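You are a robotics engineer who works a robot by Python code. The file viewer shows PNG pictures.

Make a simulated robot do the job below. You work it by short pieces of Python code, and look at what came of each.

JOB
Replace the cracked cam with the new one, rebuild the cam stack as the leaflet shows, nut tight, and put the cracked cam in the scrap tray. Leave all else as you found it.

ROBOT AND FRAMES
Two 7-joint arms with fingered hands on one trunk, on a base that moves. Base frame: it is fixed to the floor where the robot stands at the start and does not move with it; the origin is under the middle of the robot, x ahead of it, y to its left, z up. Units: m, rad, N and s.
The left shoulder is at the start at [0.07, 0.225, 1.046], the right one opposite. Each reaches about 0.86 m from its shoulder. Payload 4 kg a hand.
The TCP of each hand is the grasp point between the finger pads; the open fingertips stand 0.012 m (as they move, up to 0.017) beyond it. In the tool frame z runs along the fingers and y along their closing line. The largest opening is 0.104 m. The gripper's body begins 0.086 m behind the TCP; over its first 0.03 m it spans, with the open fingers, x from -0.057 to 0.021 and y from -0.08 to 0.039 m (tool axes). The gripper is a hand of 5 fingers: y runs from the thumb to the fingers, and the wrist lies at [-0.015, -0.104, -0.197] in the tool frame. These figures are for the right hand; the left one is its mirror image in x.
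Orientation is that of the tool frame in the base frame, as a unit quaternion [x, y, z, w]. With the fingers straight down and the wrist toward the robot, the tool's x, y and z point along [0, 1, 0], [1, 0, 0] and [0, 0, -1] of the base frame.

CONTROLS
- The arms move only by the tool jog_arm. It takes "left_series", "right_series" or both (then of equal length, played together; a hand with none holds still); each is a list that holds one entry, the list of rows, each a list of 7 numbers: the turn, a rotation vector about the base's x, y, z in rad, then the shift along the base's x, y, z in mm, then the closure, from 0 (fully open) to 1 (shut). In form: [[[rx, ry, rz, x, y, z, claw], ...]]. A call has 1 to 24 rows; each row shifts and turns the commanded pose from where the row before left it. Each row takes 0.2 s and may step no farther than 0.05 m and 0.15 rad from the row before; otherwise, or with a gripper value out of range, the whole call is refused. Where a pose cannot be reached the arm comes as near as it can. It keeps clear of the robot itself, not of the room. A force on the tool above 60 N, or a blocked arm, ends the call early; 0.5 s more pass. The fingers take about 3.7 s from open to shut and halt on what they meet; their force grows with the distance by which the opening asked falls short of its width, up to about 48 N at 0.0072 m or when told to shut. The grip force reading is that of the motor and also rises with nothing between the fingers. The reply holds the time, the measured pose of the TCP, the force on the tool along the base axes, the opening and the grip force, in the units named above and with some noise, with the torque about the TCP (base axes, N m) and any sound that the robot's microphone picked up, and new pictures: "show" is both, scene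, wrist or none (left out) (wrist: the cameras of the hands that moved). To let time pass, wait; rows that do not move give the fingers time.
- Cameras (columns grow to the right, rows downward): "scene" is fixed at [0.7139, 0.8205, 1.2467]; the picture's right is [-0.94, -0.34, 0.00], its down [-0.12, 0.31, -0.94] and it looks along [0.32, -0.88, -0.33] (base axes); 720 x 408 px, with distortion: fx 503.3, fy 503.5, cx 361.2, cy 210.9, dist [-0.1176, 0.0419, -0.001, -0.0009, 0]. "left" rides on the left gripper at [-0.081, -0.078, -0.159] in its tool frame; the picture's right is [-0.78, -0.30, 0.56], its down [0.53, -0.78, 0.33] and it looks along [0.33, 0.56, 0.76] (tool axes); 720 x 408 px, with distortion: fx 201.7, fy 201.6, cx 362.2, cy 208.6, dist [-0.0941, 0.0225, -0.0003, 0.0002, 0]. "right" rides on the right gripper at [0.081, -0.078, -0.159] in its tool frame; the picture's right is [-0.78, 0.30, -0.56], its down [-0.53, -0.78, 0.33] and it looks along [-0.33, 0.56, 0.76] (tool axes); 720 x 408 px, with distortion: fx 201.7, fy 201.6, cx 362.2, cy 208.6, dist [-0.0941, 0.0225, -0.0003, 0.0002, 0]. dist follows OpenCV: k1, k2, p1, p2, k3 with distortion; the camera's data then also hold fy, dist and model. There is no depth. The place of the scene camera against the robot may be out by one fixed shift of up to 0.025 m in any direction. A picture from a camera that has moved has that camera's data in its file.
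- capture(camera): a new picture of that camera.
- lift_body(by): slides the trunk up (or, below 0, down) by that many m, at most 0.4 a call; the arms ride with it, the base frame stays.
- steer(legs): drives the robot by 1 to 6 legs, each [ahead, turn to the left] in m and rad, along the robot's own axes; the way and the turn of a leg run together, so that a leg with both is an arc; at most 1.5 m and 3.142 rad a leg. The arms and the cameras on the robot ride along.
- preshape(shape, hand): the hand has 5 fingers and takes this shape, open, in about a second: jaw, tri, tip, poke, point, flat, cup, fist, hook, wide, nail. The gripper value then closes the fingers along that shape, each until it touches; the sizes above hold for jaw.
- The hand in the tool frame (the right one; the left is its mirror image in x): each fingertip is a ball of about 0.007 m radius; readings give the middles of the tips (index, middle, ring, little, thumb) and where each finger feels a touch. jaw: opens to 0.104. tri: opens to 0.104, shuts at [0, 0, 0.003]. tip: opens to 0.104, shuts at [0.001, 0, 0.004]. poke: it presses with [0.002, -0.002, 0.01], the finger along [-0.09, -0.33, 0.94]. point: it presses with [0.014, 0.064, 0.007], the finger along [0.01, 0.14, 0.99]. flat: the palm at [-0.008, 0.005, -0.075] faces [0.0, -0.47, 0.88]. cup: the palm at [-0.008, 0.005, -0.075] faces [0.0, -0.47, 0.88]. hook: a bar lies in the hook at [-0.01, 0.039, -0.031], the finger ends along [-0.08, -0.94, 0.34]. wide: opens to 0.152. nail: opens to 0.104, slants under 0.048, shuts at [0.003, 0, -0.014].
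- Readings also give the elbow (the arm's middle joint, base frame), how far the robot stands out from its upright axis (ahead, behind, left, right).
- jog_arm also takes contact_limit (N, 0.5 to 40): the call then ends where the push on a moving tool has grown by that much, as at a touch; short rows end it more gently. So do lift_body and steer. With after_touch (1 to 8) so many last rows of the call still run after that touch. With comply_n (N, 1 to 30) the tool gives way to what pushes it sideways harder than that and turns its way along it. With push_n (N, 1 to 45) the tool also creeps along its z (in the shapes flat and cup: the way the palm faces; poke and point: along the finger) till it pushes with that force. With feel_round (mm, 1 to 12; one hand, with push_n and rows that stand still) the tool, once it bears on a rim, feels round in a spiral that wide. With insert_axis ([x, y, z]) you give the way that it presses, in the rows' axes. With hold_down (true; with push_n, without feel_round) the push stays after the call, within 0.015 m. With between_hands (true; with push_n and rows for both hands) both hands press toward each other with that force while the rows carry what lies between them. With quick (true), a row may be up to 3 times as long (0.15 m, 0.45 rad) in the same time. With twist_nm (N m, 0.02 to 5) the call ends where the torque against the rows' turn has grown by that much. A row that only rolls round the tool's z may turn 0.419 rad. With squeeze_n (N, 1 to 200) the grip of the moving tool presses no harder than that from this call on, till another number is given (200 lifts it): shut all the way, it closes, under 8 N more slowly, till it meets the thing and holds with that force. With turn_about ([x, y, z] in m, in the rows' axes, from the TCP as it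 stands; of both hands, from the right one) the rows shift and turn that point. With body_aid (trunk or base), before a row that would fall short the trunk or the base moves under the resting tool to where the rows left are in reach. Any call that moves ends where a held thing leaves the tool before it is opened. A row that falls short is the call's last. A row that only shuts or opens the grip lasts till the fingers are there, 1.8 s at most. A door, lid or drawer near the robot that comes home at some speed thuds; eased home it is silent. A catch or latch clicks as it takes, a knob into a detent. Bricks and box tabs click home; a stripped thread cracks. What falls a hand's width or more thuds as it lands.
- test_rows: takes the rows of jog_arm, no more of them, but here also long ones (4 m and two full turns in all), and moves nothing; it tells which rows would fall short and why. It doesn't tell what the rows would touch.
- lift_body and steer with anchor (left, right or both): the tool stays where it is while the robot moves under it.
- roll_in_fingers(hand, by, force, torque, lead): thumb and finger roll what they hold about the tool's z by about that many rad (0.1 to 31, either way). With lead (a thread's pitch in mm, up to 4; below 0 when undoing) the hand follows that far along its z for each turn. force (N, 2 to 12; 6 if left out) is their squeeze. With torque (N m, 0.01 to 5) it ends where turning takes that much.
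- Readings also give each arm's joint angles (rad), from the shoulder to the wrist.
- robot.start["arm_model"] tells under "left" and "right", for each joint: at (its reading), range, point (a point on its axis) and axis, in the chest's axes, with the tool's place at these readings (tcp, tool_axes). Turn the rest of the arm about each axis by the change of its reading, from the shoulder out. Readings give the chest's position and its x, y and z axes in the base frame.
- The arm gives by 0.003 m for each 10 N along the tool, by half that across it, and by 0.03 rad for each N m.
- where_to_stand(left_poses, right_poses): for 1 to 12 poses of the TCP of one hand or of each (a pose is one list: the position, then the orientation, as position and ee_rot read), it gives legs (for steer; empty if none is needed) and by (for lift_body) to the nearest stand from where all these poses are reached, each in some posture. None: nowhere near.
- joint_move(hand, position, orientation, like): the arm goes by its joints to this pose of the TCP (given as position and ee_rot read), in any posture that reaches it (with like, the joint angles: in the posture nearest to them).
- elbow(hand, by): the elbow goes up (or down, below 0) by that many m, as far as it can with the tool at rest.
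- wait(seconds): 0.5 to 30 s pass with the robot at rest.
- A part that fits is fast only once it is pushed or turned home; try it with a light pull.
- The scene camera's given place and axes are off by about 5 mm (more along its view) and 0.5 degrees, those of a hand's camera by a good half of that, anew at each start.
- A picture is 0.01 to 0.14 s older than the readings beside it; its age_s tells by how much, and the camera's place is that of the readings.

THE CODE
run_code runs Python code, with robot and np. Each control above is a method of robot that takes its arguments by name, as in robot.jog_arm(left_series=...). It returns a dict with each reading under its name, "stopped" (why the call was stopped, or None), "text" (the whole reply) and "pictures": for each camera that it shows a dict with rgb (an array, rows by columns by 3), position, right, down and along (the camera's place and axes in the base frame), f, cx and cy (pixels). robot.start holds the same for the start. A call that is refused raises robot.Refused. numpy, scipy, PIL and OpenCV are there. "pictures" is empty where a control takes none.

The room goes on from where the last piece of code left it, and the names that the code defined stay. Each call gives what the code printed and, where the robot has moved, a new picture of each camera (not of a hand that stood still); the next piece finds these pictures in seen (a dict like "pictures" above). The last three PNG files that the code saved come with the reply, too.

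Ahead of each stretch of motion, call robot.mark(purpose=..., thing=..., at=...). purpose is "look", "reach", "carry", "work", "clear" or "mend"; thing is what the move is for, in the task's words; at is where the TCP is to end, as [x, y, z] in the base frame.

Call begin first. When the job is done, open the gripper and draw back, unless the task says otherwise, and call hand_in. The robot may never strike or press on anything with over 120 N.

Request:
begin()

```text
The code runs in /workdir/runs/start0.
clock: 0.0
left_position: [0.445, 0.2341, 1.0402]
left_ee_rot: [0.707, 0.707, 0.0, 0.001]
left_force: [-0.1, -0.3, -0.7]
left_ft_torque: [-0.01, 0.02, -0.03]
left_width: 0.1036
left_grip_force: 0.0
left_shape: jaw
left_fingertips: [[-0.0058, 0.058, 0.0034], [0.0109, 0.0594, 0.0043], [0.0276, 0.06, 0.0004], [0.043, 0.0568, -0.0186], [0.0, -0.0587, 0.0017]]
left_joint angles: [1.443, 0.909, -0.668, 2.178, 1.318, -2.011, 1.004]
left_elbow: [0.2835, 0.4783, 1.0356]
right_position: [0.5295, -0.1725, 1.0616]
right_ee_rot: [0.707, 0.708, 0.0, 0.0]
right_force: [0.4, -0.1, 0.8]
right_ft_torque: [-0.01, 0.02, -0.01]
right_width: 0.1041
right_grip_force: 0.0
right_shape: jaw
right_fingertips: [[0.0062, 0.0577, 0.0028], [-0.0107, 0.0583, 0.0043], [-0.028, 0.0594, -0.0004], [-0.0432, 0.0577, -0.0183], [0.0006, -0.0589, 0.0024]]
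right_joint angles: [1.52, 0.607, -0.78, 1.857, 1.084, -2.011, 0.911]
right_elbow: [0.3485, -0.4034, 1.0478]
trunk travel left (down, up): [-0.541, 0.399]
robot x, y, heading: [0.0005, -0.0004, -0.002]
stands out: [0.606, 0.27, 0.557, 0.481]
chest position: [0.0002, 0.0002, 1.0468]
chest axes: [[1.0, 0.0, -0.0002], [0.0, 1.0, 0.0], [0.0002, 0.0, 1.0]]
at 0 s; pictures: scene, right, left
```

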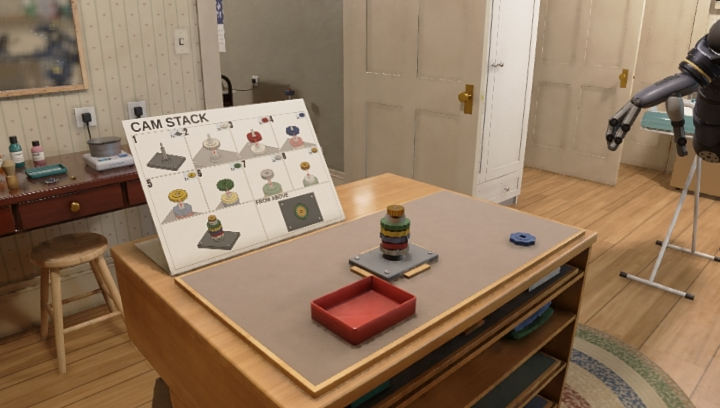

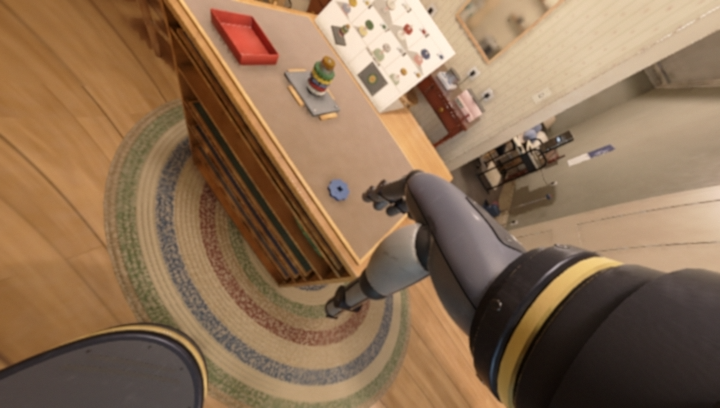

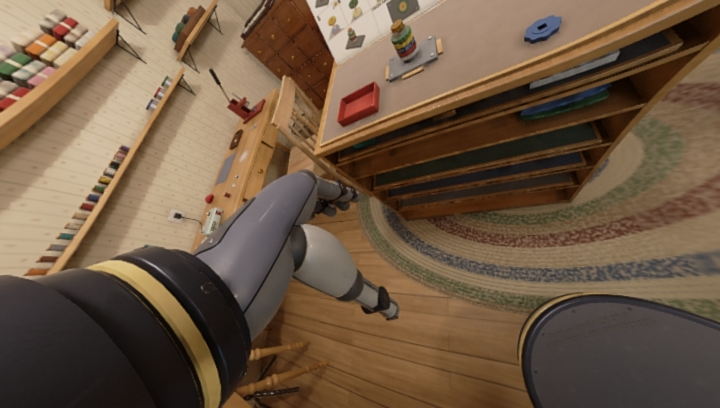

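```python
import cv2, os
from PIL import Image
print(robot.start.keys())
for k,p in robot.start['pictures'].items():
    print(k, {a:b for a,b in p.items() if a!='rgb'})
print(robot.start['arm_model'])
def crop(p,box,s,name):
    rgb=p['rgb'] if isinstance(p,dict) else p
    x0,y0,x1,y1=box
    im=cv2.resize(np.ascontiguousarray(rgb[y0:y1,x0:x1]),None,fx=s,fy=s,interpolation=cv2.INTER_CUBIC)
    Image.fromarray(np.clip(im,0,255).astype(np.uint8)).save(name)
S=robot.start['pictures']
crop(S['scene'],(110,90,360,285),5,'a.png')
crop(S['scene'],(300,190,560,350),5,'b.png')
print(os.getcwd(), os.listdir('.'))
```

```text
dict_keys(['stopped', 'text', 'clock', 'left_position', 'left_ee_rot', 'left_force', 'left_ft_torque', 'left_width', 'left_grip_force', 'left_shape', 'left_fingertips', 'left_joint angles', 'left_elbow', 'right_position', 'right_ee_rot', 'right_force', 'right_ft_torque', 'right_width', 'right_grip_force', 'right_shape', 'right_fingertips', 'right_joint angles', 'right_elbow', 'trunk travel left (down, up)', 'robot x, y, heading', 'stands out', 'chest position', 'chest axes', 'pictures', 'arm_model'])
scene {'position': array([0.7139, 0.8205, 1.2467]), 'right': array([-0.9388, -0.3446,  0.    ]), 'down': array([-0.1154,  0.3143, -0.9423]), 'along': array([ 0.3247, -0.8846, -0.3348]), 'f': 503.3, 'cx': 361.2, 'cy': 210.9, 'fy': 503.5, 'dist': array([-0.1176,  0.0419, -0.001 , -0.0009,  0.    ]), 'model': 'radial', 'age_s': 0.121}
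right {'position': array([ 0.4534, -0.0915,  1.2173]), 'right': array([ 0.2966, -0.7761,  0.5564]), 'down': array([-0.7766, -0.5352, -0.3324]), 'along': array([ 0.5558, -0.3336, -0.7615]), 'f': 201.7, 'cx': 362.2, 'cy': 208.6, 'fy': 201.6, 'dist': array([-0.0941,  0.0225, -0.0003,  0.0002,  0.    ]), 'model': 'radial', 'age_s': 0.108}
left {'position': array([0.3667, 0.1534, 1.1995]), 'right': array([-0.2957, -0.7767, -0.5561]), 'down': array([-0.7767,  0.5344, -0.3334]), 'along': array([ 0.5561,  0.3334, -0.7613]), 'f': 201.7, 'cx': 362.2, 'cy': 208.6, 'fy': 201.6, 'dist': array([-0.0941,  0.0225, -0.0003,  0.0002,  0.    ]), 'model': 'radial', 'age_s': 0.136}
{'left': {'at': [1.44339, 0.90967, -0.66933, 2.17835, 1.31772, -2.0101, 1.00356], 'range': [[-1.15192, 2.96706], [-0.40143, 2.56563], [-2.56563, 2.56563], [0.03491, 2.51327], [-2.86234, 2.86234], [-2.00713, 2.00713], [-3.00197, 3.00197]], 'point': [[0.0698, 0.155, 0.0001], [0.0698, 0.225, 0.0001], [0.1301, 0.3031, -0.0076], [0.2825, 0.4778, -0.0113], [0.3124, 0.4107, 0.0583], [0.3404, 0.2498, 0.1916], [0.3735, 0.2498, 0.1476]], 'axis': [[0.0, -1.0, 0.0], [0.1269, 0.0, 0.9919], [-0.6091, -0.7893, 0.0779], [0.5353, -0.4815, -0.694], [-0.1328, 0.7633, -0.6322], [-0.6736, -0.5374, -0.5074], [-0.6016, -0.0003, 0.7988]], 'slides': [False, False, False, False, False, False, False], 'tcp': [0.4448, 0.2348, -0.0057], 'tool_axes': [[-0.0003, 1.0, 0.0001], [1.0, 0.0003, -0.0003], [-0.0003, 0.0001, -1.0]]}, 'right': {'at': [1.51983, 0.6079, -0.77981, 1.8579, 1.08385, -2.0101, 0.91124], 'range': [[-1.15192, 2.96706], [-0.40143, 2.56563], [-2.56563, 2.56563], [0.03491, 2.51327], [-2.86234, 2.86234], [-2.00713, 2.00713], [-3.00197, 3.00197]], 'point': [[0.0698, -0.155, 0.0001], [0.0698, -0.225, 0.0001], [0.151, -0.2816, -0.0041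], [0.3491, -0.402, 0.0001], [0.3859, -0.3387, 0.07], [0.4253, -0.1879, 0.212], [0.4584, -0.1879, 0.1681]], 'axis': [[0.0, -1.0, 0.0], [-0.0507, 0.0, -0.9987], [0.8198, -0.5711, -0.0417], [-0.3699, -0.5837, 0.7228], [0.1871, 0.7152, 0.6734], [0.6311, -0.6128, 0.4755], [0.6018, 0.0, -0.7987]], 'slides': [False, False, False, False, False, False, False], 'tcp': [0.5297, -0.1729, 0.0147], 'tool_axes': [[0.0001, 1.0, 0.0], [1.0, -0.0001, 0.0], [0.0, 0.0, -1.0]]}}
/workdir/runs/start0 ['now.json', '.link', '.new', 'a.png', '.mark', '.shown', 'printed.txt', 'pics', 'b.png']
at 0 s; pictures: a.png, b.png
```

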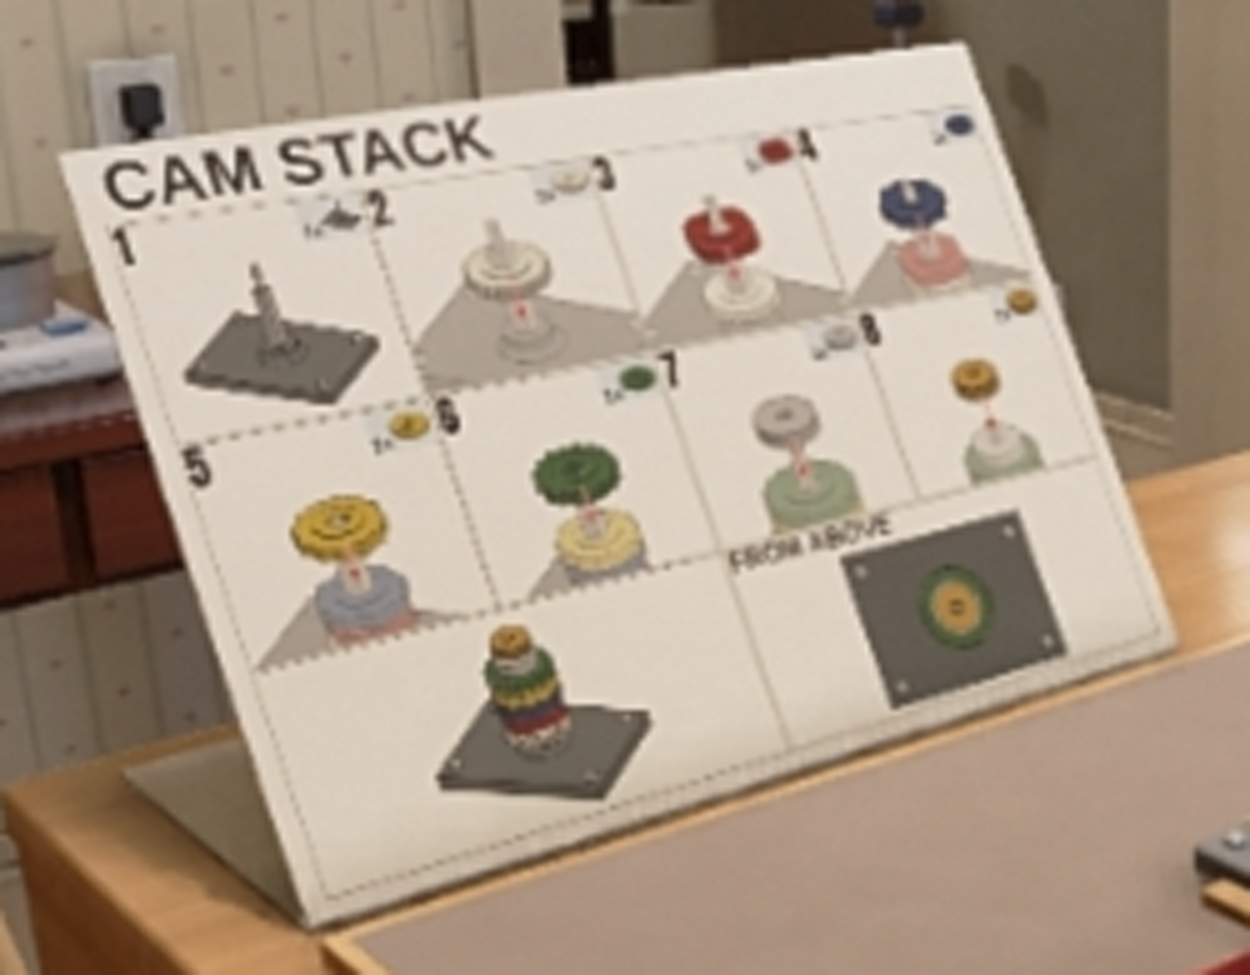

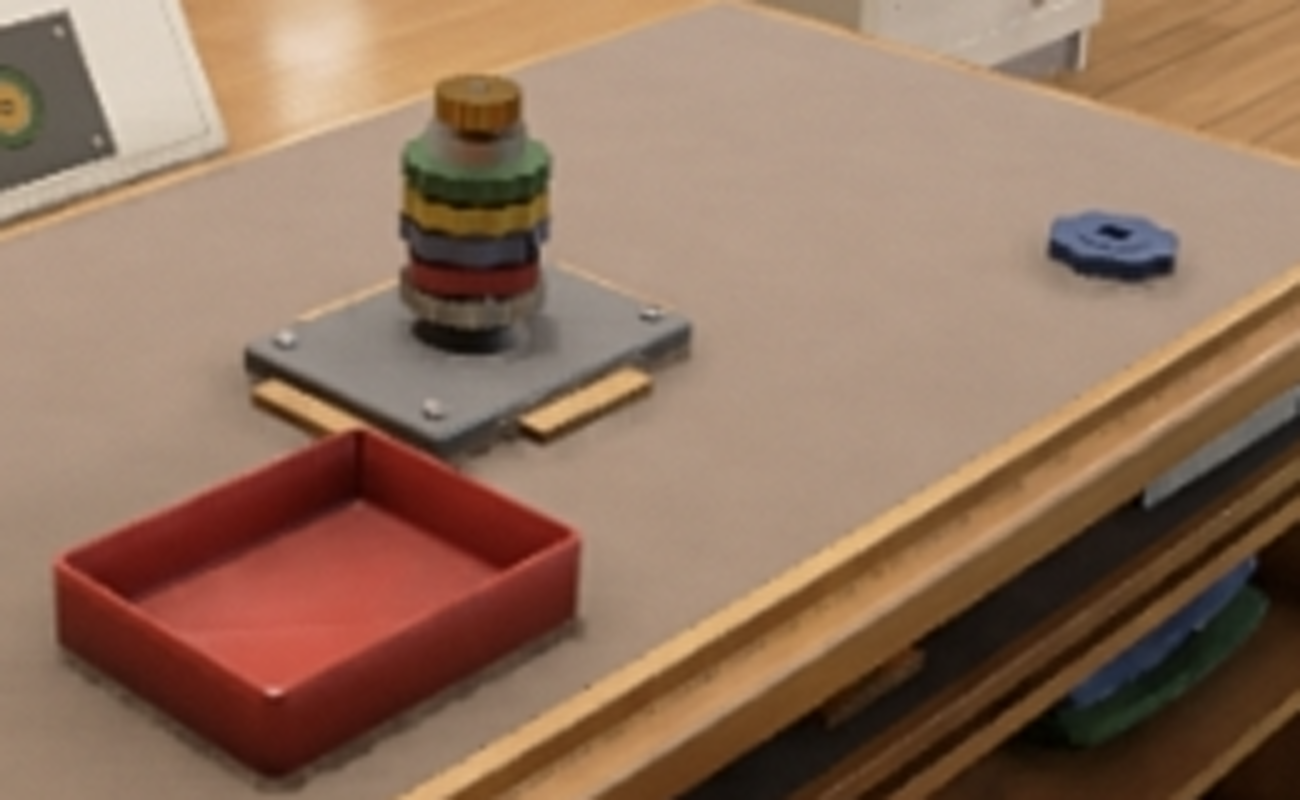

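```python
from scipy.spatial.transform import Rotation as Rot
def cap(cam,n=6):
    ps=[]
    for i in range(n):
        r=robot.capture(camera=cam)
        p=r['pictures'][cam] if 'pictures' in r else r
        ps.append(p)
    q=dict(ps[-1]); q['rgb']=np.mean([p['rgb'].astype(np.float32) for p in ps],0)
    for k in ['position','right','down','along']:
        q[k]=np.mean([np.array(p[k]) for p in ps],0)
    q['all']=[p['rgb'] for p in ps]
    return q
r=robot.capture(camera='scene'); print(r.keys()); print(r['text'])
S0={c:cap(c,10) for c in ['scene','left','right']}
crop(S0['scene'],(340,195,450,290),10,'a.png')
crop(S0['scene'],(495,220,550,255),16,'b.png')
crop(S0['left'],(330,0,580,140),5,'c.png')
```

```text
dict_keys(['stopped', 'text', 'taken', 'pictures'])
taken
at 0 s; pictures: a.png, b.png, c.png
```

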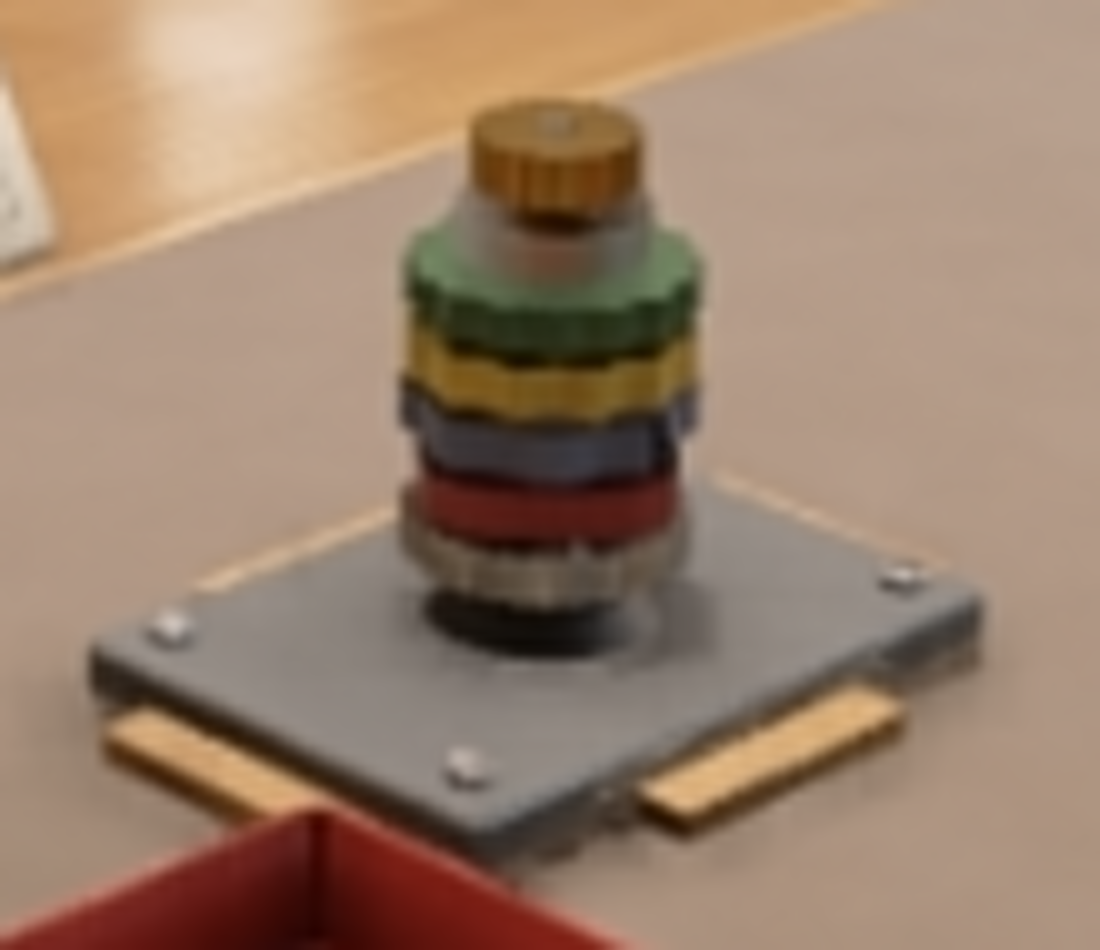

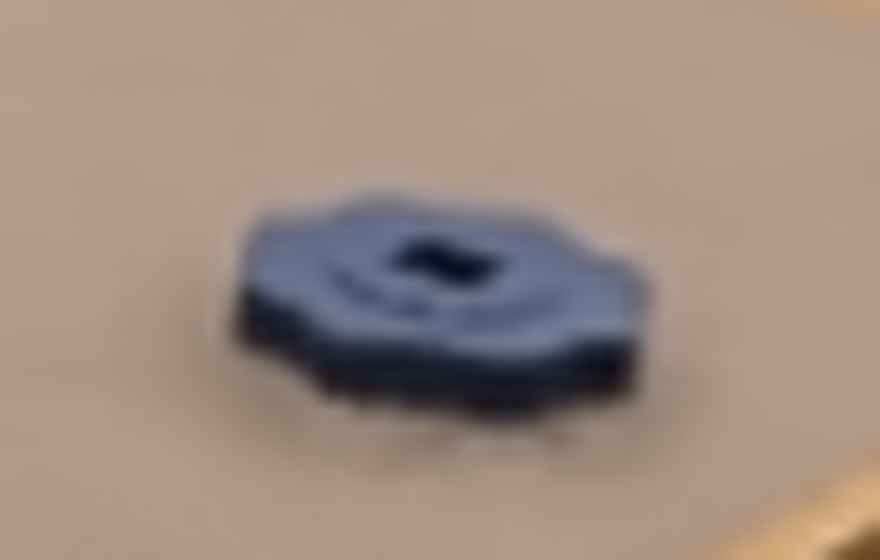

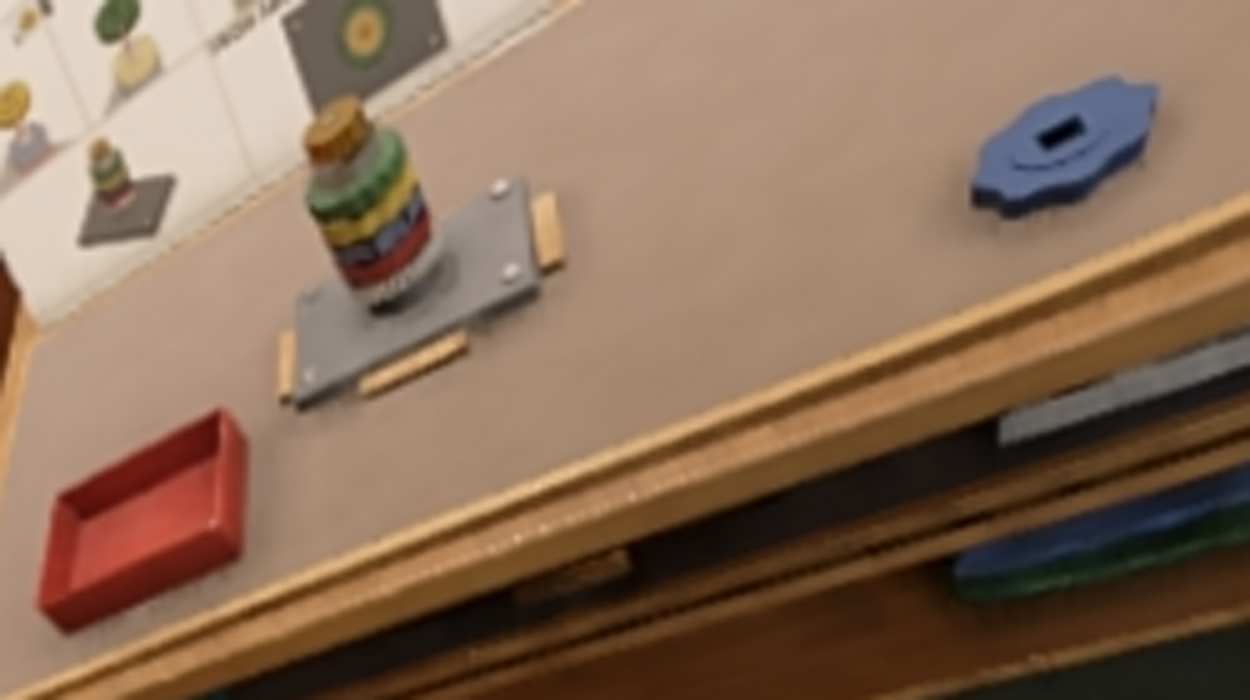

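```python
def K(p): return np.array([[p['f'],0,p['cx']],[0,p['fy'],p['cy']],[0,0,1.]])
def Rc(p): 
    M=np.array([p['right'],p['down'],p['along']],float); U,_,V=np.linalg.svd(M); return U@V
def ray(p,uv):
    n=cv2.undistortPointsIter(np.array([[uv]],float),K(p),np.array(p['dist'],float),None,None,(3,100,1e-10))[0,0]
    d=Rc(p).T@np.array([n[0],n[1],1]); return np.array(p['position'],float),d/np.linalg.norm(d)
def proj(p,X):
    X=np.atleast_2d(np.array(X,float)); c=(X-np.array(p['position']))@Rc(p).T
    uv,_=cv2.projectPoints(c,np.zeros(3),np.zeros(3),K(p),np.array(p['dist'],float)); return uv[:,0]
def tri(obs):
    A=np.zeros((3,3));b=np.zeros(3)
    for p,uv in obs:
        o,d=ray(p,uv);M=np.eye(3)-np.outer(d,d);A+=M;b+=M@o
    X=np.linalg.solve(A,b)
    return X,[np.round(proj(p,X)[0]-uv,1) for p,uv in obs]
def onz(p,uv,z):
    o,d=ray(p,uv); return o+d*(z-o[2])/d[2]
def uncrop(box,s,uv): return np.array([box[0]+(uv[0]+.5)/s-.5,box[1]+(uv[1]+.5)/s-.5])
np.set_printoptions(precision=4,suppress=True,linewidth=150)
crop(S0['right'],(195,0,375,130),7,'a.png')
crop(S0['right'],(300,150,400,290),7,'b.png')
crop(S0['right'],(310,0,460,120),8,'c.png')
```

```text
at 0 s; pictures: a.png, b.png, c.png
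```

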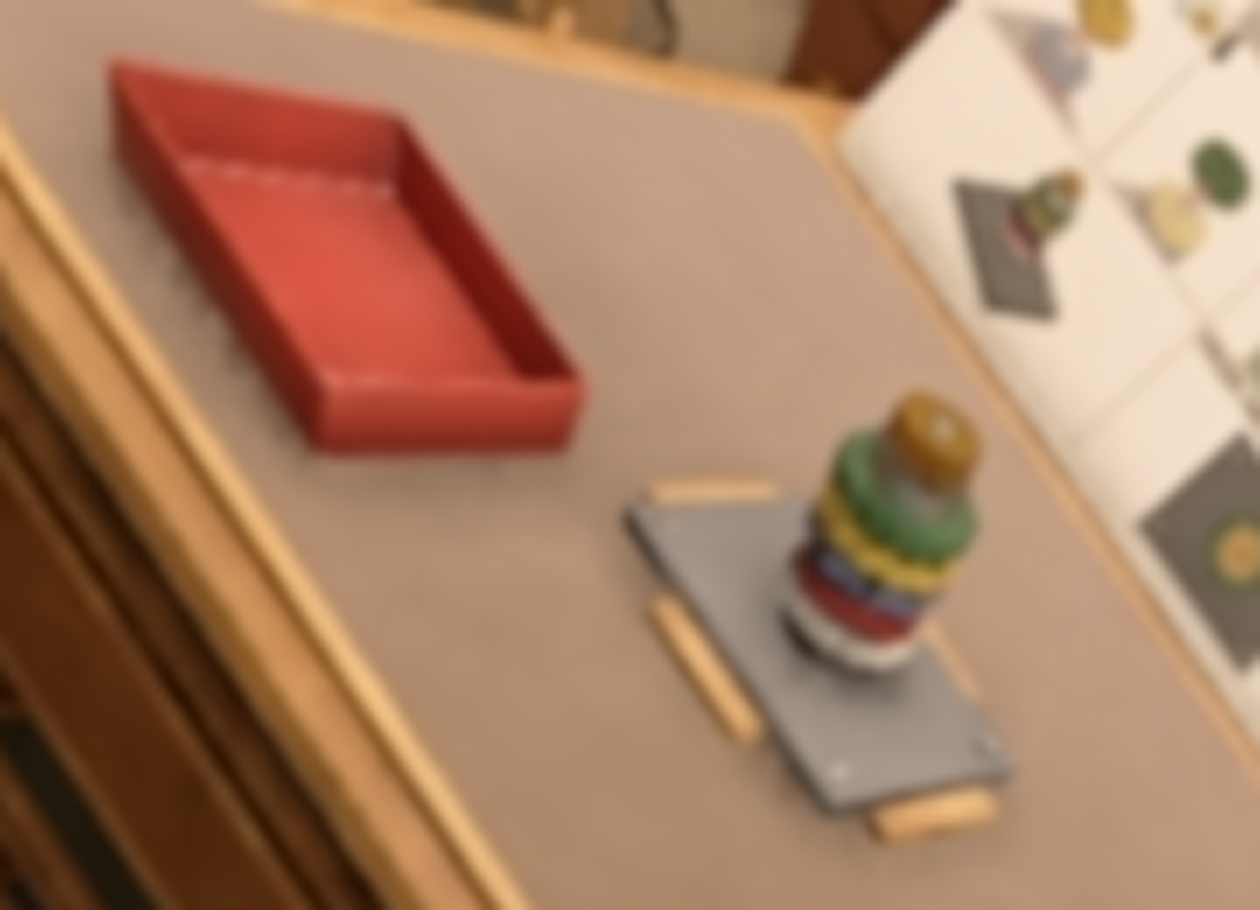

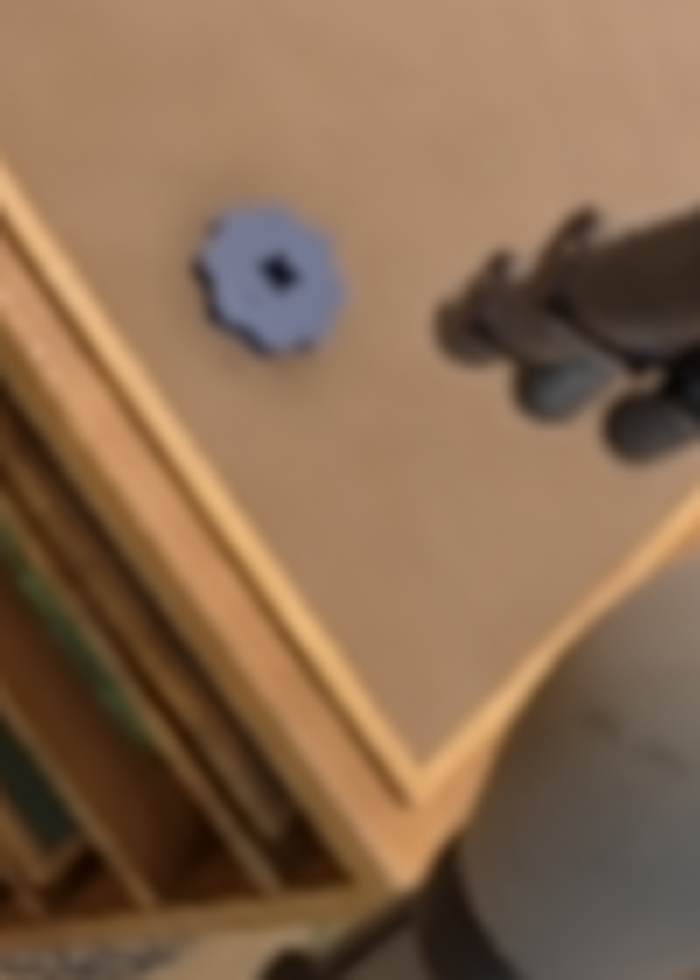

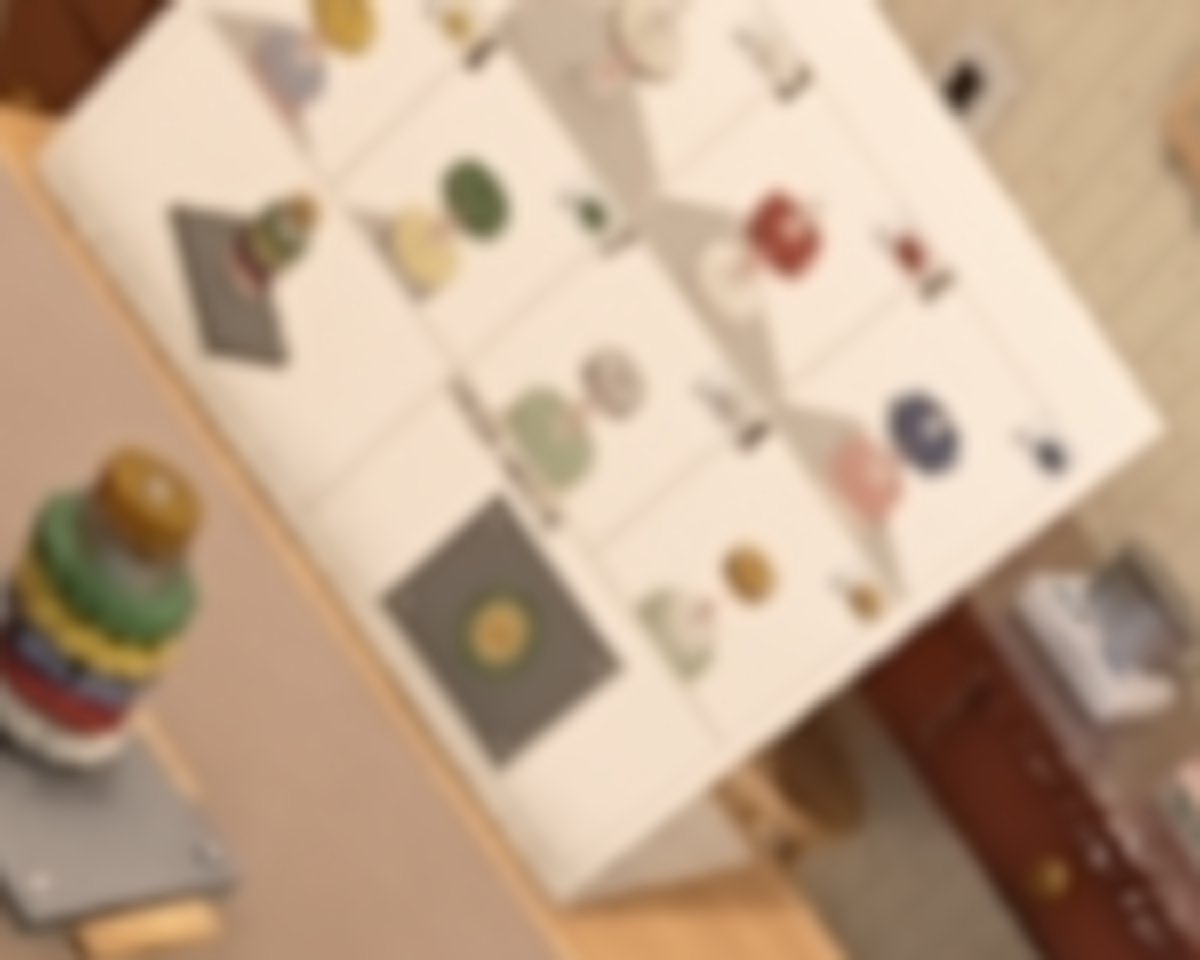

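```python
sa=lambda u,v:uncrop((340,195),10,(u,v)); sb=lambda u,v:uncrop((495,220),16,(u,v)); sc=lambda u,v:uncrop((300,190),5,(u,v))
la=lambda u,v:uncrop((330,0),5,(u,v)); ra=lambda u,v:uncrop((195,0),7,(u,v)); rb=lambda u,v:uncrop((300,150),7,(u,v))
pts={
'nuttop':(sa(557,125),la(334,119),ra(940,428)),
'newhole':(sb(445,263),la(1061,132),rb(279,273)),
'screw_nl':(sa(465,765),la(308,375),ra(668,520)),
'screw_nr':(sa(902,575),la(511,271),ra(840,768)),
'screw_fl':(sa(170,625),la(309,294),None),
'screw_fr':(None,la(500,188),ra(987,745)),
'tray_nl':(sc(272,697),la(40,603),ra(113,65)),
'tray_nr':(sc(578,535),la(215,530),ra(325,385)),
'tray_fr':(sc(358,428),la(222,410),ra(583,380)),
'tray_fl':(sc(57,565),la(57,497),ra(400,115)),
'mat_nr':(np.array([588,232.]),None,rb(415,790)),
'mat_nl':(np.array([314,391.]),np.array([316.,151]),None),
}
cams=[S0['scene'],S0['left'],S0['right']]
for k,v in pts.items():
    o=[(c,u) for c,u in zip(cams,v) if u is not None]
    print(k,*tri(o))
    if v[1] is not None and v[2] is not None: print('    hands only',*tri([(cams[1],v[1]),(cams[2],v[2])]))
```

```text
nuttop [0.9478 0.0019 0.9522] [array([0.9, 0.1]), array([-0.2,  2.2]), array([ 1.8, -0.8])]
    hands only [0.9331 0.0022 0.9588] [array([0.9, 0.9]), array([ 0.5, -1.3])]
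newhole [ 0.728  -0.1806  0.858 ] [array([ 0.3, -0.8]), array([-1. ,  2.6]), array([ 1. , -0.3])]
    hands only [ 0.7205 -0.1764  0.8669] [array([0.7, 0.4]), array([ 0.2, -0.6])]
screw_nl [0.9417 0.0714 0.8591] [array([ 0.8, -0.1]), array([0.1, 1.7]), array([ 1.5, -1. ])]
    hands only [0.9291 0.0701 0.8671] [array([0.9, 0.8]), array([ 0.4, -1.4])]
screw_nr [ 0.8885 -0.0315  0.8606] [array([ 0.7, -0.6]), array([-0.2,  2.3]), array([ 1.5, -0.6])]
    hands only [ 0.875  -0.0304  0.8707] [array([0.9, 0.7]), array([ 0.4, -1.2])]
screw_fl [1.0113 0.0363 0.8611] [array([-0.3, -1. ]), array([0.2, 0.7])]
screw_fr [ 0.9424 -0.0635  0.8694] [array([1.1, 0.9]), array([ 0.5, -1.4])]
    hands only [ 0.9424 -0.0635  0.8694] [array([1.1, 0.9]), array([ 0.5, -1.4])]
tray_nl [0.926  0.2711 0.8703] [array([-0.1, -2.4]), array([0.3, 2.1]), array([ 1.6, -0.3])]
    hands only [0.9124 0.2639 0.8808] [array([0.9, 0.6]), array([ 0.1, -1.8])]
tray_nr [0.8683 0.1607 0.8701] [array([ 0.3, -0.2]), array([0.4, 0.9]), array([ 0.7, -0.9])]
    hands only [0.8643 0.1595 0.8731] [array([0.7, 0.5]), array([ 0.2, -1.1])]
tray_fr [0.9529 0.1198 0.8728] [array([ 0.4, -0.4]), array([0.1, 1.2]), array([ 1. , -0.5])]
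    hands only [0.9442 0.1181 0.8783] [array([0.6, 0.5]), array([ 0.2, -0.9])]
tray_fl [1.0097 0.2304 0.8712] [array([ 0.1, -1.3]), array([0.3, 1.5]), array([ 1. , -0.6])]
    hands only [0.9985 0.2262 0.8784] [array([0.7, 0.6]), array([ 0.2, -1.4])]
mat_nr [ 0.5957 -0.2896  0.8453] [array([-2. , -1.6]), array([-1.8,  1.8])]
mat_nl [0.93   0.3896 0.8475] [array([1.1, 2.4]), array([-0.3, -0.9])]
at 0 s; pictures: none, as the robot has not moved
```

```python
def ortho(p,z,cx,cy,half,res,yaw=0,interp=cv2.INTER_CUBIC):
    # picture up = direction yaw, picture left = yaw+90
    n=int(round(2*half/res)); a=half-(np.arange(n)+.5)*res
    U,V=np.meshgrid(a,a,indexing='ij')
    X=cx+U*np.cos(yaw)-V*np.sin(yaw);Y=cy+U*np.sin(yaw)+V*np.cos(yaw)
    P=np.stack([X,Y,np.full_like(X,z)],-1).reshape(-1,3)
    uv=fproj(p,P).reshape(n,n,2).astype(np.float32)
    return cv2.remap(p['rgb'].astype(np.float32),uv[...,0],uv[...,1],interp)
def fproj(p,X):
    c=(np.asarray(X,float)-np.array(p['position']))@Rc(p).T
    z=np.maximum(c[...,2],1e-3);x=c[...,0]/z;y=c[...,1]/z
    k1,k2,p1,p2,k3=p['dist'];r2=x*x+y*y;f=1+k1*r2+k2*r2*r2
    xd=x*f+2*p1*x*y+p2*(r2+2*x*x);yd=y*f+p1*(r2+2*y*y)+2*p2*x*y
    return np.stack([p['f']*xd+p['cx'],p['fy']*yd+p['cy']],-1)
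def save(im,name): Image.fromarray(np.clip(im,0,255).astype(np.uint8)).save(name)
ims=[]
for z in [0.2,0.3,0.4]:
    ims.append(0.5*ortho(S0['left'],z,0.2,0,0.4,0.002)+0.5*ortho(S0['right'],z,0.2,0,0.4,0.002))
save(np.hstack(ims),'a.png')
save(np.hstack([ortho(S0[c],0.848,0.9,0,0.5,0.002) for c in S0]),'b.png')
AM=robot.start['arm_model']
def fk(hand,q,full=False):
    m=AM[hand];R=np.eye(3);t=np.zeros(3);P=[];A=[]
    for i in range(7):
        a=np.array(m['axis'][i]);a=a/np.linalg.norm(a);p=np.array(m['point'][i])
        P.append(R@p+t);A.append(R@a)
        Ri=Rot.from_rotvec(a*(q[i]-m['at'][i])).as_matrix()
        t=t+R@(p-Ri@p);R=R@Ri
    x=R@np.array(m['tcp'])+t;Rt=R@np.array(m['tool_axes']).T
    return (x,Rt,np.array(P),np.array(A)) if full else (x,Rt)
R0=np.array([[0,1,0],[1,0,0],[0,0,-1.]])
def Rz(a): return Rot.from_rotvec([0,0,a]).as_matrix()
from scipy.optimize import least_squares
def ik(hand,x,R,q0):
    rg=np.array(AM[hand]['range']);mid=rg.mean(1);w=rg[:,1]-rg[:,0]
    def f(q):
        a,B=fk(hand,q); return np.r_[(a-x)*100,Rot.from_matrix(B@R.T).as_rotvec()*30,0.3*(2*(q-mid)/w)**3,0.03*(q-q0)]
    s=least_squares(f,np.clip(q0,rg[:,0]+1e-3,rg[:,1]-1e-3),bounds=(rg[:,0],rg[:,1]));return s.x,np.abs(s.fun[:6]).max()
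q0=np.array(AM['right']['at'])
for lift in [0,0.1,0.2,0.3]:
    for x in [(0.58,-0.1,0.96),(0.465,-0.357,0.86),(0.49,0.07,0.87)]:
        q,e=ik('right',np.array(x)-[0,0,1.047+lift],R0,q0);print(lift,x,q.round(2),round(e,3),fk('right',q,True)[2][3]+[0,0,1.047+lift])
yaw=np.radians(-27);Q=list(Rot.from_matrix(Rz(yaw)@R0).as_quat())
print(robot.where_to_stand(right_poses=[[0.945,0,0.99]+Q,[0.945,0,0.89]+Q,[0.725,-0.18,0.86]+Q,[0.94,0.195,0.87]+Q])['text'])
```

```text
0 (0.58, -0.1, 0.96) [ 1.86  0.6  -1.61  1.78  1.23 -1.41  1.21] 0.001 [ 0.3421 -0.3941  1.1283]
0 (0.465, -0.357, 0.86) [ 1.02  1.5  -0.96  2.2   1.14 -1.15  0.77] 0.002 [ 0.109  -0.5531  1.0362]
0 (0.49, 0.07, 0.87) [ 1.82  0.14 -1.75  1.83  1.13 -1.46  1.75] 0.001 [ 0.3902 -0.2504  1.1247]
0.1 (0.58, -0.1, 0.96) [ 1.6   0.62 -1.57  1.84  0.98 -1.37  1.28] 0.001 [ 0.3506 -0.3995  1.1544]
0.1 (0.465, -0.357, 0.86) [ 0.67  1.46 -0.94  2.16  0.86 -0.94  0.89] 0.001 [ 0.1127 -0.551   1.1123]
0.1 (0.49, 0.07, 0.87) [ 1.49  0.14 -1.74  1.8   0.81 -1.51  1.75] 0.001 [ 0.3982 -0.2512  1.1186]
0.2 (0.58, -0.1, 0.96) [ 1.27  0.6  -1.47  1.8   0.7  -1.34  1.26] 0.001 [ 0.3413 -0.3951  1.1653]
0.2 (0.465, -0.357, 0.86) [ 0.41  1.31 -0.91  2.01  0.58 -0.8   0.97] 0.001 [ 0.1209 -0.5402  1.1613]
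0.2 (0.49, 0.07, 0.87) [ 1.06  0.15 -1.58  1.67  0.42 -1.52  1.56] 0.001 [ 0.3576 -0.2539  1.0868]
0.3 (0.58, -0.1, 0.96) [ 0.92  0.53 -1.28  1.66  0.43 -1.25  1.15] 0.0 [ 0.3075 -0.3758  1.1736]
0.3 (0.465, -0.357, 0.86) [ 0.25  1.11 -0.87  1.77  0.39 -0.67  0.96] 0.0 [ 0.1215 -0.5143  1.1955]
0.3 (0.49, 0.07, 0.87) [ 0.67  0.09 -1.34  1.45  0.05 -1.36  1.33] 0.001 [ 0.2789 -0.2359  1.0912]
legs: [[0.0, 0.644], [0.375, 0.0], [0.0, -0.644]]
by: 0.0
at 0 s; pictures: scene, a.png, b.png
```

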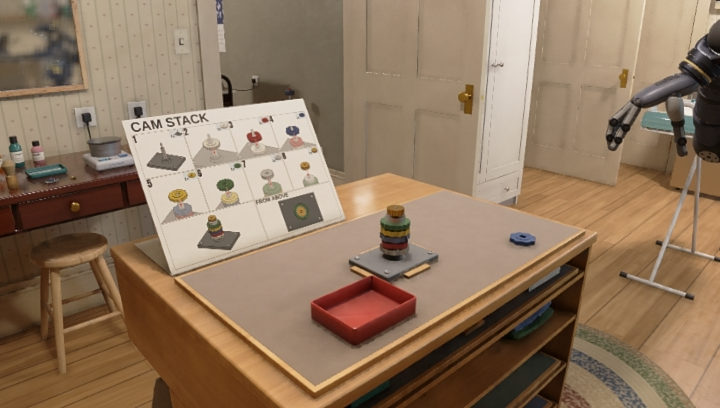

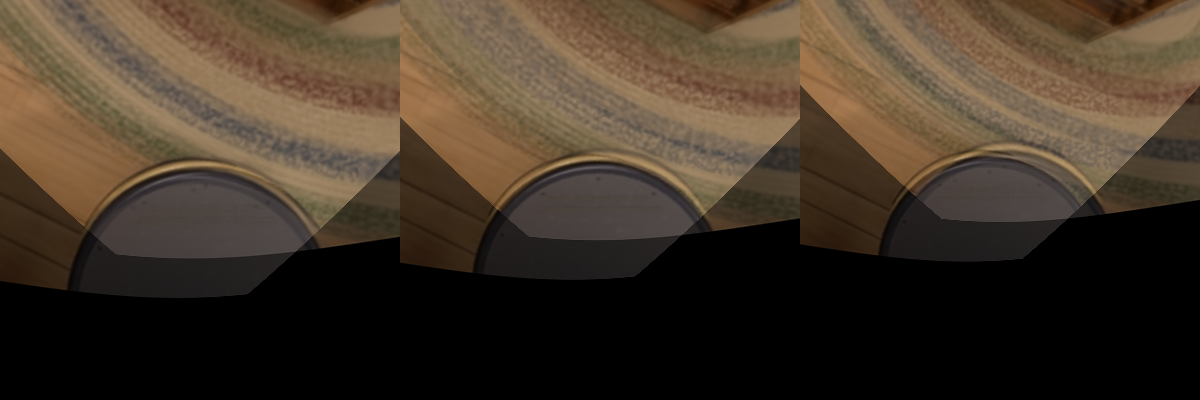

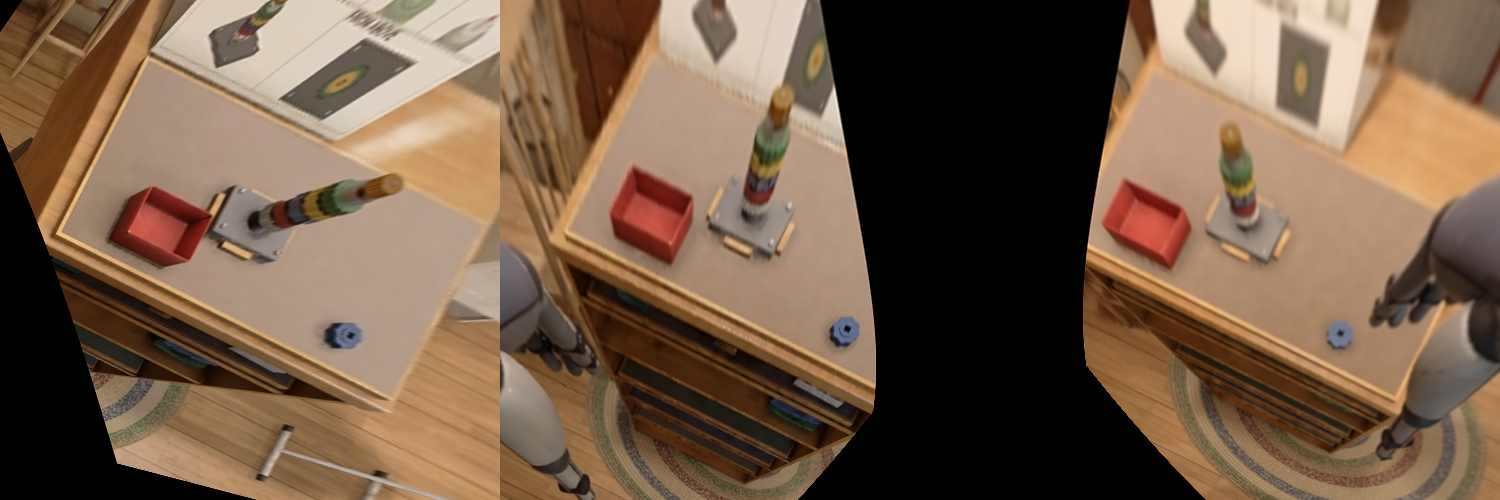

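```python
for lift in [0,0.1]:
    for x,yw in [((0.645,0,1.0),0.3),((0.645,0,0.89),0.3),((0.425,-0.18,0.86),0.3),((0.63,0.18,0.87),0.6),((0.63,0.18,0.97),0.6),((0.58,-0.2,0.86),0.3)]:
        q,e=ik('right',np.array(x)-[0,0,1.047+lift],Rz(yw)@R0,q0);print(lift,x,q.round(2),round(e,3),fk('right',q,True)[2][3]+[0,0,1.047+lift])
ps=[robot.capture(camera='right')['pictures']['right'] for i in range(5)]
for p in ps: print(p['position'],p['along'])
help(robot.jog_arm); print([a for a in dir(robot) if not a.startswith('_')])
```

```text
0 (0.645, 0, 1.0) [ 1.81  0.28 -1.47  1.3   1.31 -1.31  0.76] 0.001 [ 0.3828 -0.2973  1.1255]
0 (0.645, 0, 0.89) [ 1.57  0.32 -1.45  1.41  1.08 -1.24  0.84] 0.0 [ 0.3896 -0.3089  1.0498]
0 (0.425, -0.18, 0.86) [ 1.43  1.14 -1.37  2.43  1.04 -1.31  1.04] 0.005 [ 0.2251 -0.5164  1.0291]
0 (0.63, 0.18, 0.87) [ 1.55 -0.15 -1.45  0.96  1.15 -1.1   0.56] 0.003 [ 0.3934 -0.1571  1.0415]
0 (0.63, 0.18, 0.97) [ 1.75 -0.18 -1.44  0.86  1.35 -1.18  0.49] 0.003 [ 0.3854 -0.1464  1.1069]
0 (0.58, -0.2, 0.86) [ 1.39  0.92 -1.3   1.86  1.12 -1.19  0.66] 0.0 [ 0.2819 -0.4764  1.0132]
0.1 (0.645, 0, 1.0) [ 1.59  0.32 -1.45  1.4   1.11 -1.25  0.84] 0.0 [ 0.3896 -0.3085  1.1572]
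0.1 (0.645, 0, 0.89) [ 1.32  0.31 -1.38  1.4   0.85 -1.18  0.84] 0.0 [ 0.3814 -0.306   1.0718]
0.1 (0.425, -0.18, 0.86) [ 0.94  1.1  -1.24  2.38  0.67 -1.23  1.01] 0.004 [ 0.2079 -0.511   1.055 ]
0.1 (0.63, 0.18, 0.87) [ 1.34 -0.16 -1.44  0.92  0.96 -0.99  0.56] 0.003 [ 0.3844 -0.1527  1.0754]
0.1 (0.63, 0.18, 0.97) [ 1.55 -0.15 -1.45  0.96  1.15 -1.1   0.56] 0.003 [ 0.3934 -0.1571  1.1415]
0.1 (0.58, -0.2, 0.86) [ 1.07  0.88 -1.19  1.82  0.89 -1.09  0.65] 0.0 [ 0.2691 -0.4687  1.0459]
[ 0.4534 -0.0915  1.2173] [ 0.5558 -0.3336 -0.7615]
[ 0.4534 -0.0915  1.2173] [ 0.5558 -0.3336 -0.7615]
[ 0.4534 -0.0915  1.2173] [ 0.5558 -0.3336 -0.7615]
[ 0.4534 -0.0915  1.2173] [ 0.5558 -0.3336 -0.7615]
[ 0.4534 -0.0915  1.2173] [ 0.5558 -0.3336 -0.7615]
Help on function call in module __main__:

call(**given)

['Refused', 'start']
at 0 s; pictures: none, as the robot has not moved
```

```python
robot.mark(purpose="reach",thing="cam stack",at=[0.84,-0.1725,1.06])
r=robot.steer(legs=[[0.31,0.0]])
print(r['text'])
last=r
S1={c:cap(c,10) for c in ['scene','left','right']}
```

```text
clock: 1.9
left_position: [0.7576, 0.2343, 1.038]
left_ee_rot: [0.708, 0.706, -0.002, -0.002]
left_force: [1.3, 0.0, 0.2]
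left_ft_torque: [-0.04, 0.05, -0.01]
left_width: 0.1036
left_grip_force: 0.0
left_shape: jaw
left_fingertips: [[-0.0058, 0.058, 0.0034], [0.0109, 0.0594, 0.0043], [0.0276, 0.06, 0.0004], [0.043, 0.0568, -0.0186], [0.0, -0.0587, 0.0017]]
left_joint angles: [1.443, 0.909, -0.67, 2.176, 1.318, -2.011, 1.004]
left_elbow: [0.5904, 0.4775, 1.0353]
right_position: [0.8421, -0.174, 1.0597]
right_ee_rot: [0.708, 0.707, -0.003, -0.002]
right_force: [-0.1, 0.8, 0.5]
right_ft_torque: [0.03, 0.06, 0.0]
right_width: 0.1041
right_grip_force: 0.0
right_shape: jaw
right_fingertips: [[0.0062, 0.0577, 0.0028], [-0.0107, 0.0583, 0.0043], [-0.028, 0.0594, -0.0004], [-0.0432, 0.0577, -0.0183], [0.0006, -0.0589, 0.0024]]
right_joint angles: [1.52, 0.607, -0.78, 1.857, 1.084, -2.011, 0.911]
right_elbow: [0.6572, -0.4024, 1.0446]
trunk travel left (down, up): [-0.541, 0.399]
robot x, y, heading: [0.3099, -0.0027, -0.005]
stands out: [0.609, 0.27, 0.557, 0.481]
chest position: [0.3128, 0.0005, 1.0469]
chest axes: [[1.0, -0.0014, -0.003], [0.0014, 1.0, 0.0], [0.003, 0.0, 1.0]]
at 2 s; pictures: scene, right, left
```

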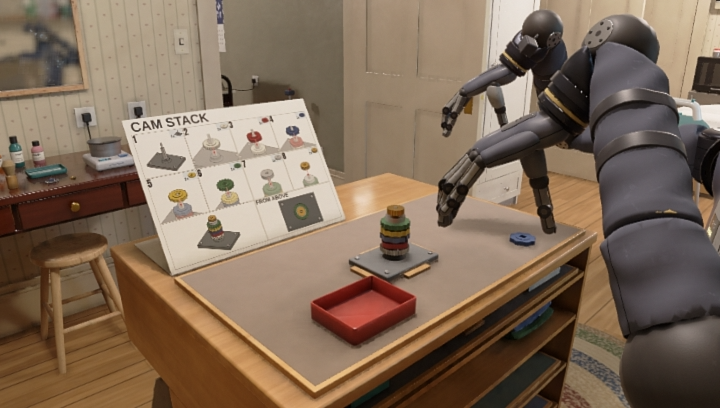

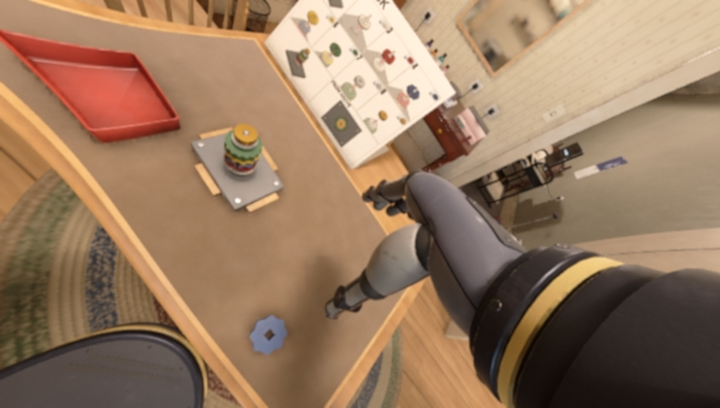

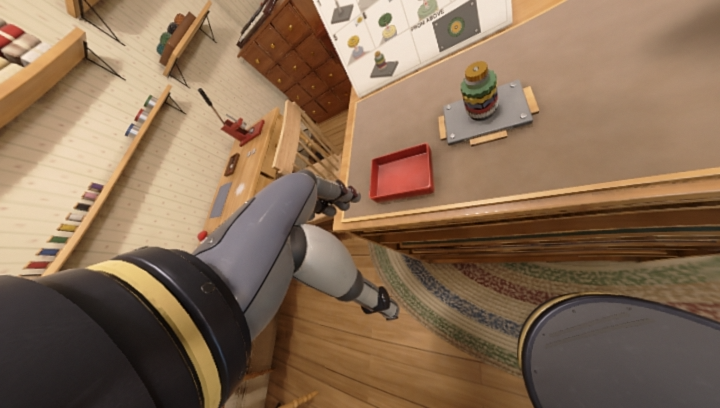

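```python
crop(S1['left'],(430,50,550,150),10,'a.png')
crop(S1['right'],(180,110,300,220),9,'b.png')
crop(S1['right'],(240,305,300,365),14,'c.png')
for c in S1: print(c,S1[c]['position'],S1[c]['along'],seen[c]['position'])
```

```text
scene [0.7139 0.8205 1.2467] [ 0.3247 -0.8846 -0.3348] [0.7139 0.8205 1.2467]
left [0.6808 0.1531 1.1988] [ 0.5524  0.3331 -0.7641] [0.6808 0.1531 1.1988]
right [ 0.7651 -0.0928  1.2167] [ 0.553  -0.3351 -0.7628] [ 0.7651 -0.0928  1.2167]
at 2 s; pictures: a.png, b.png, c.png
```

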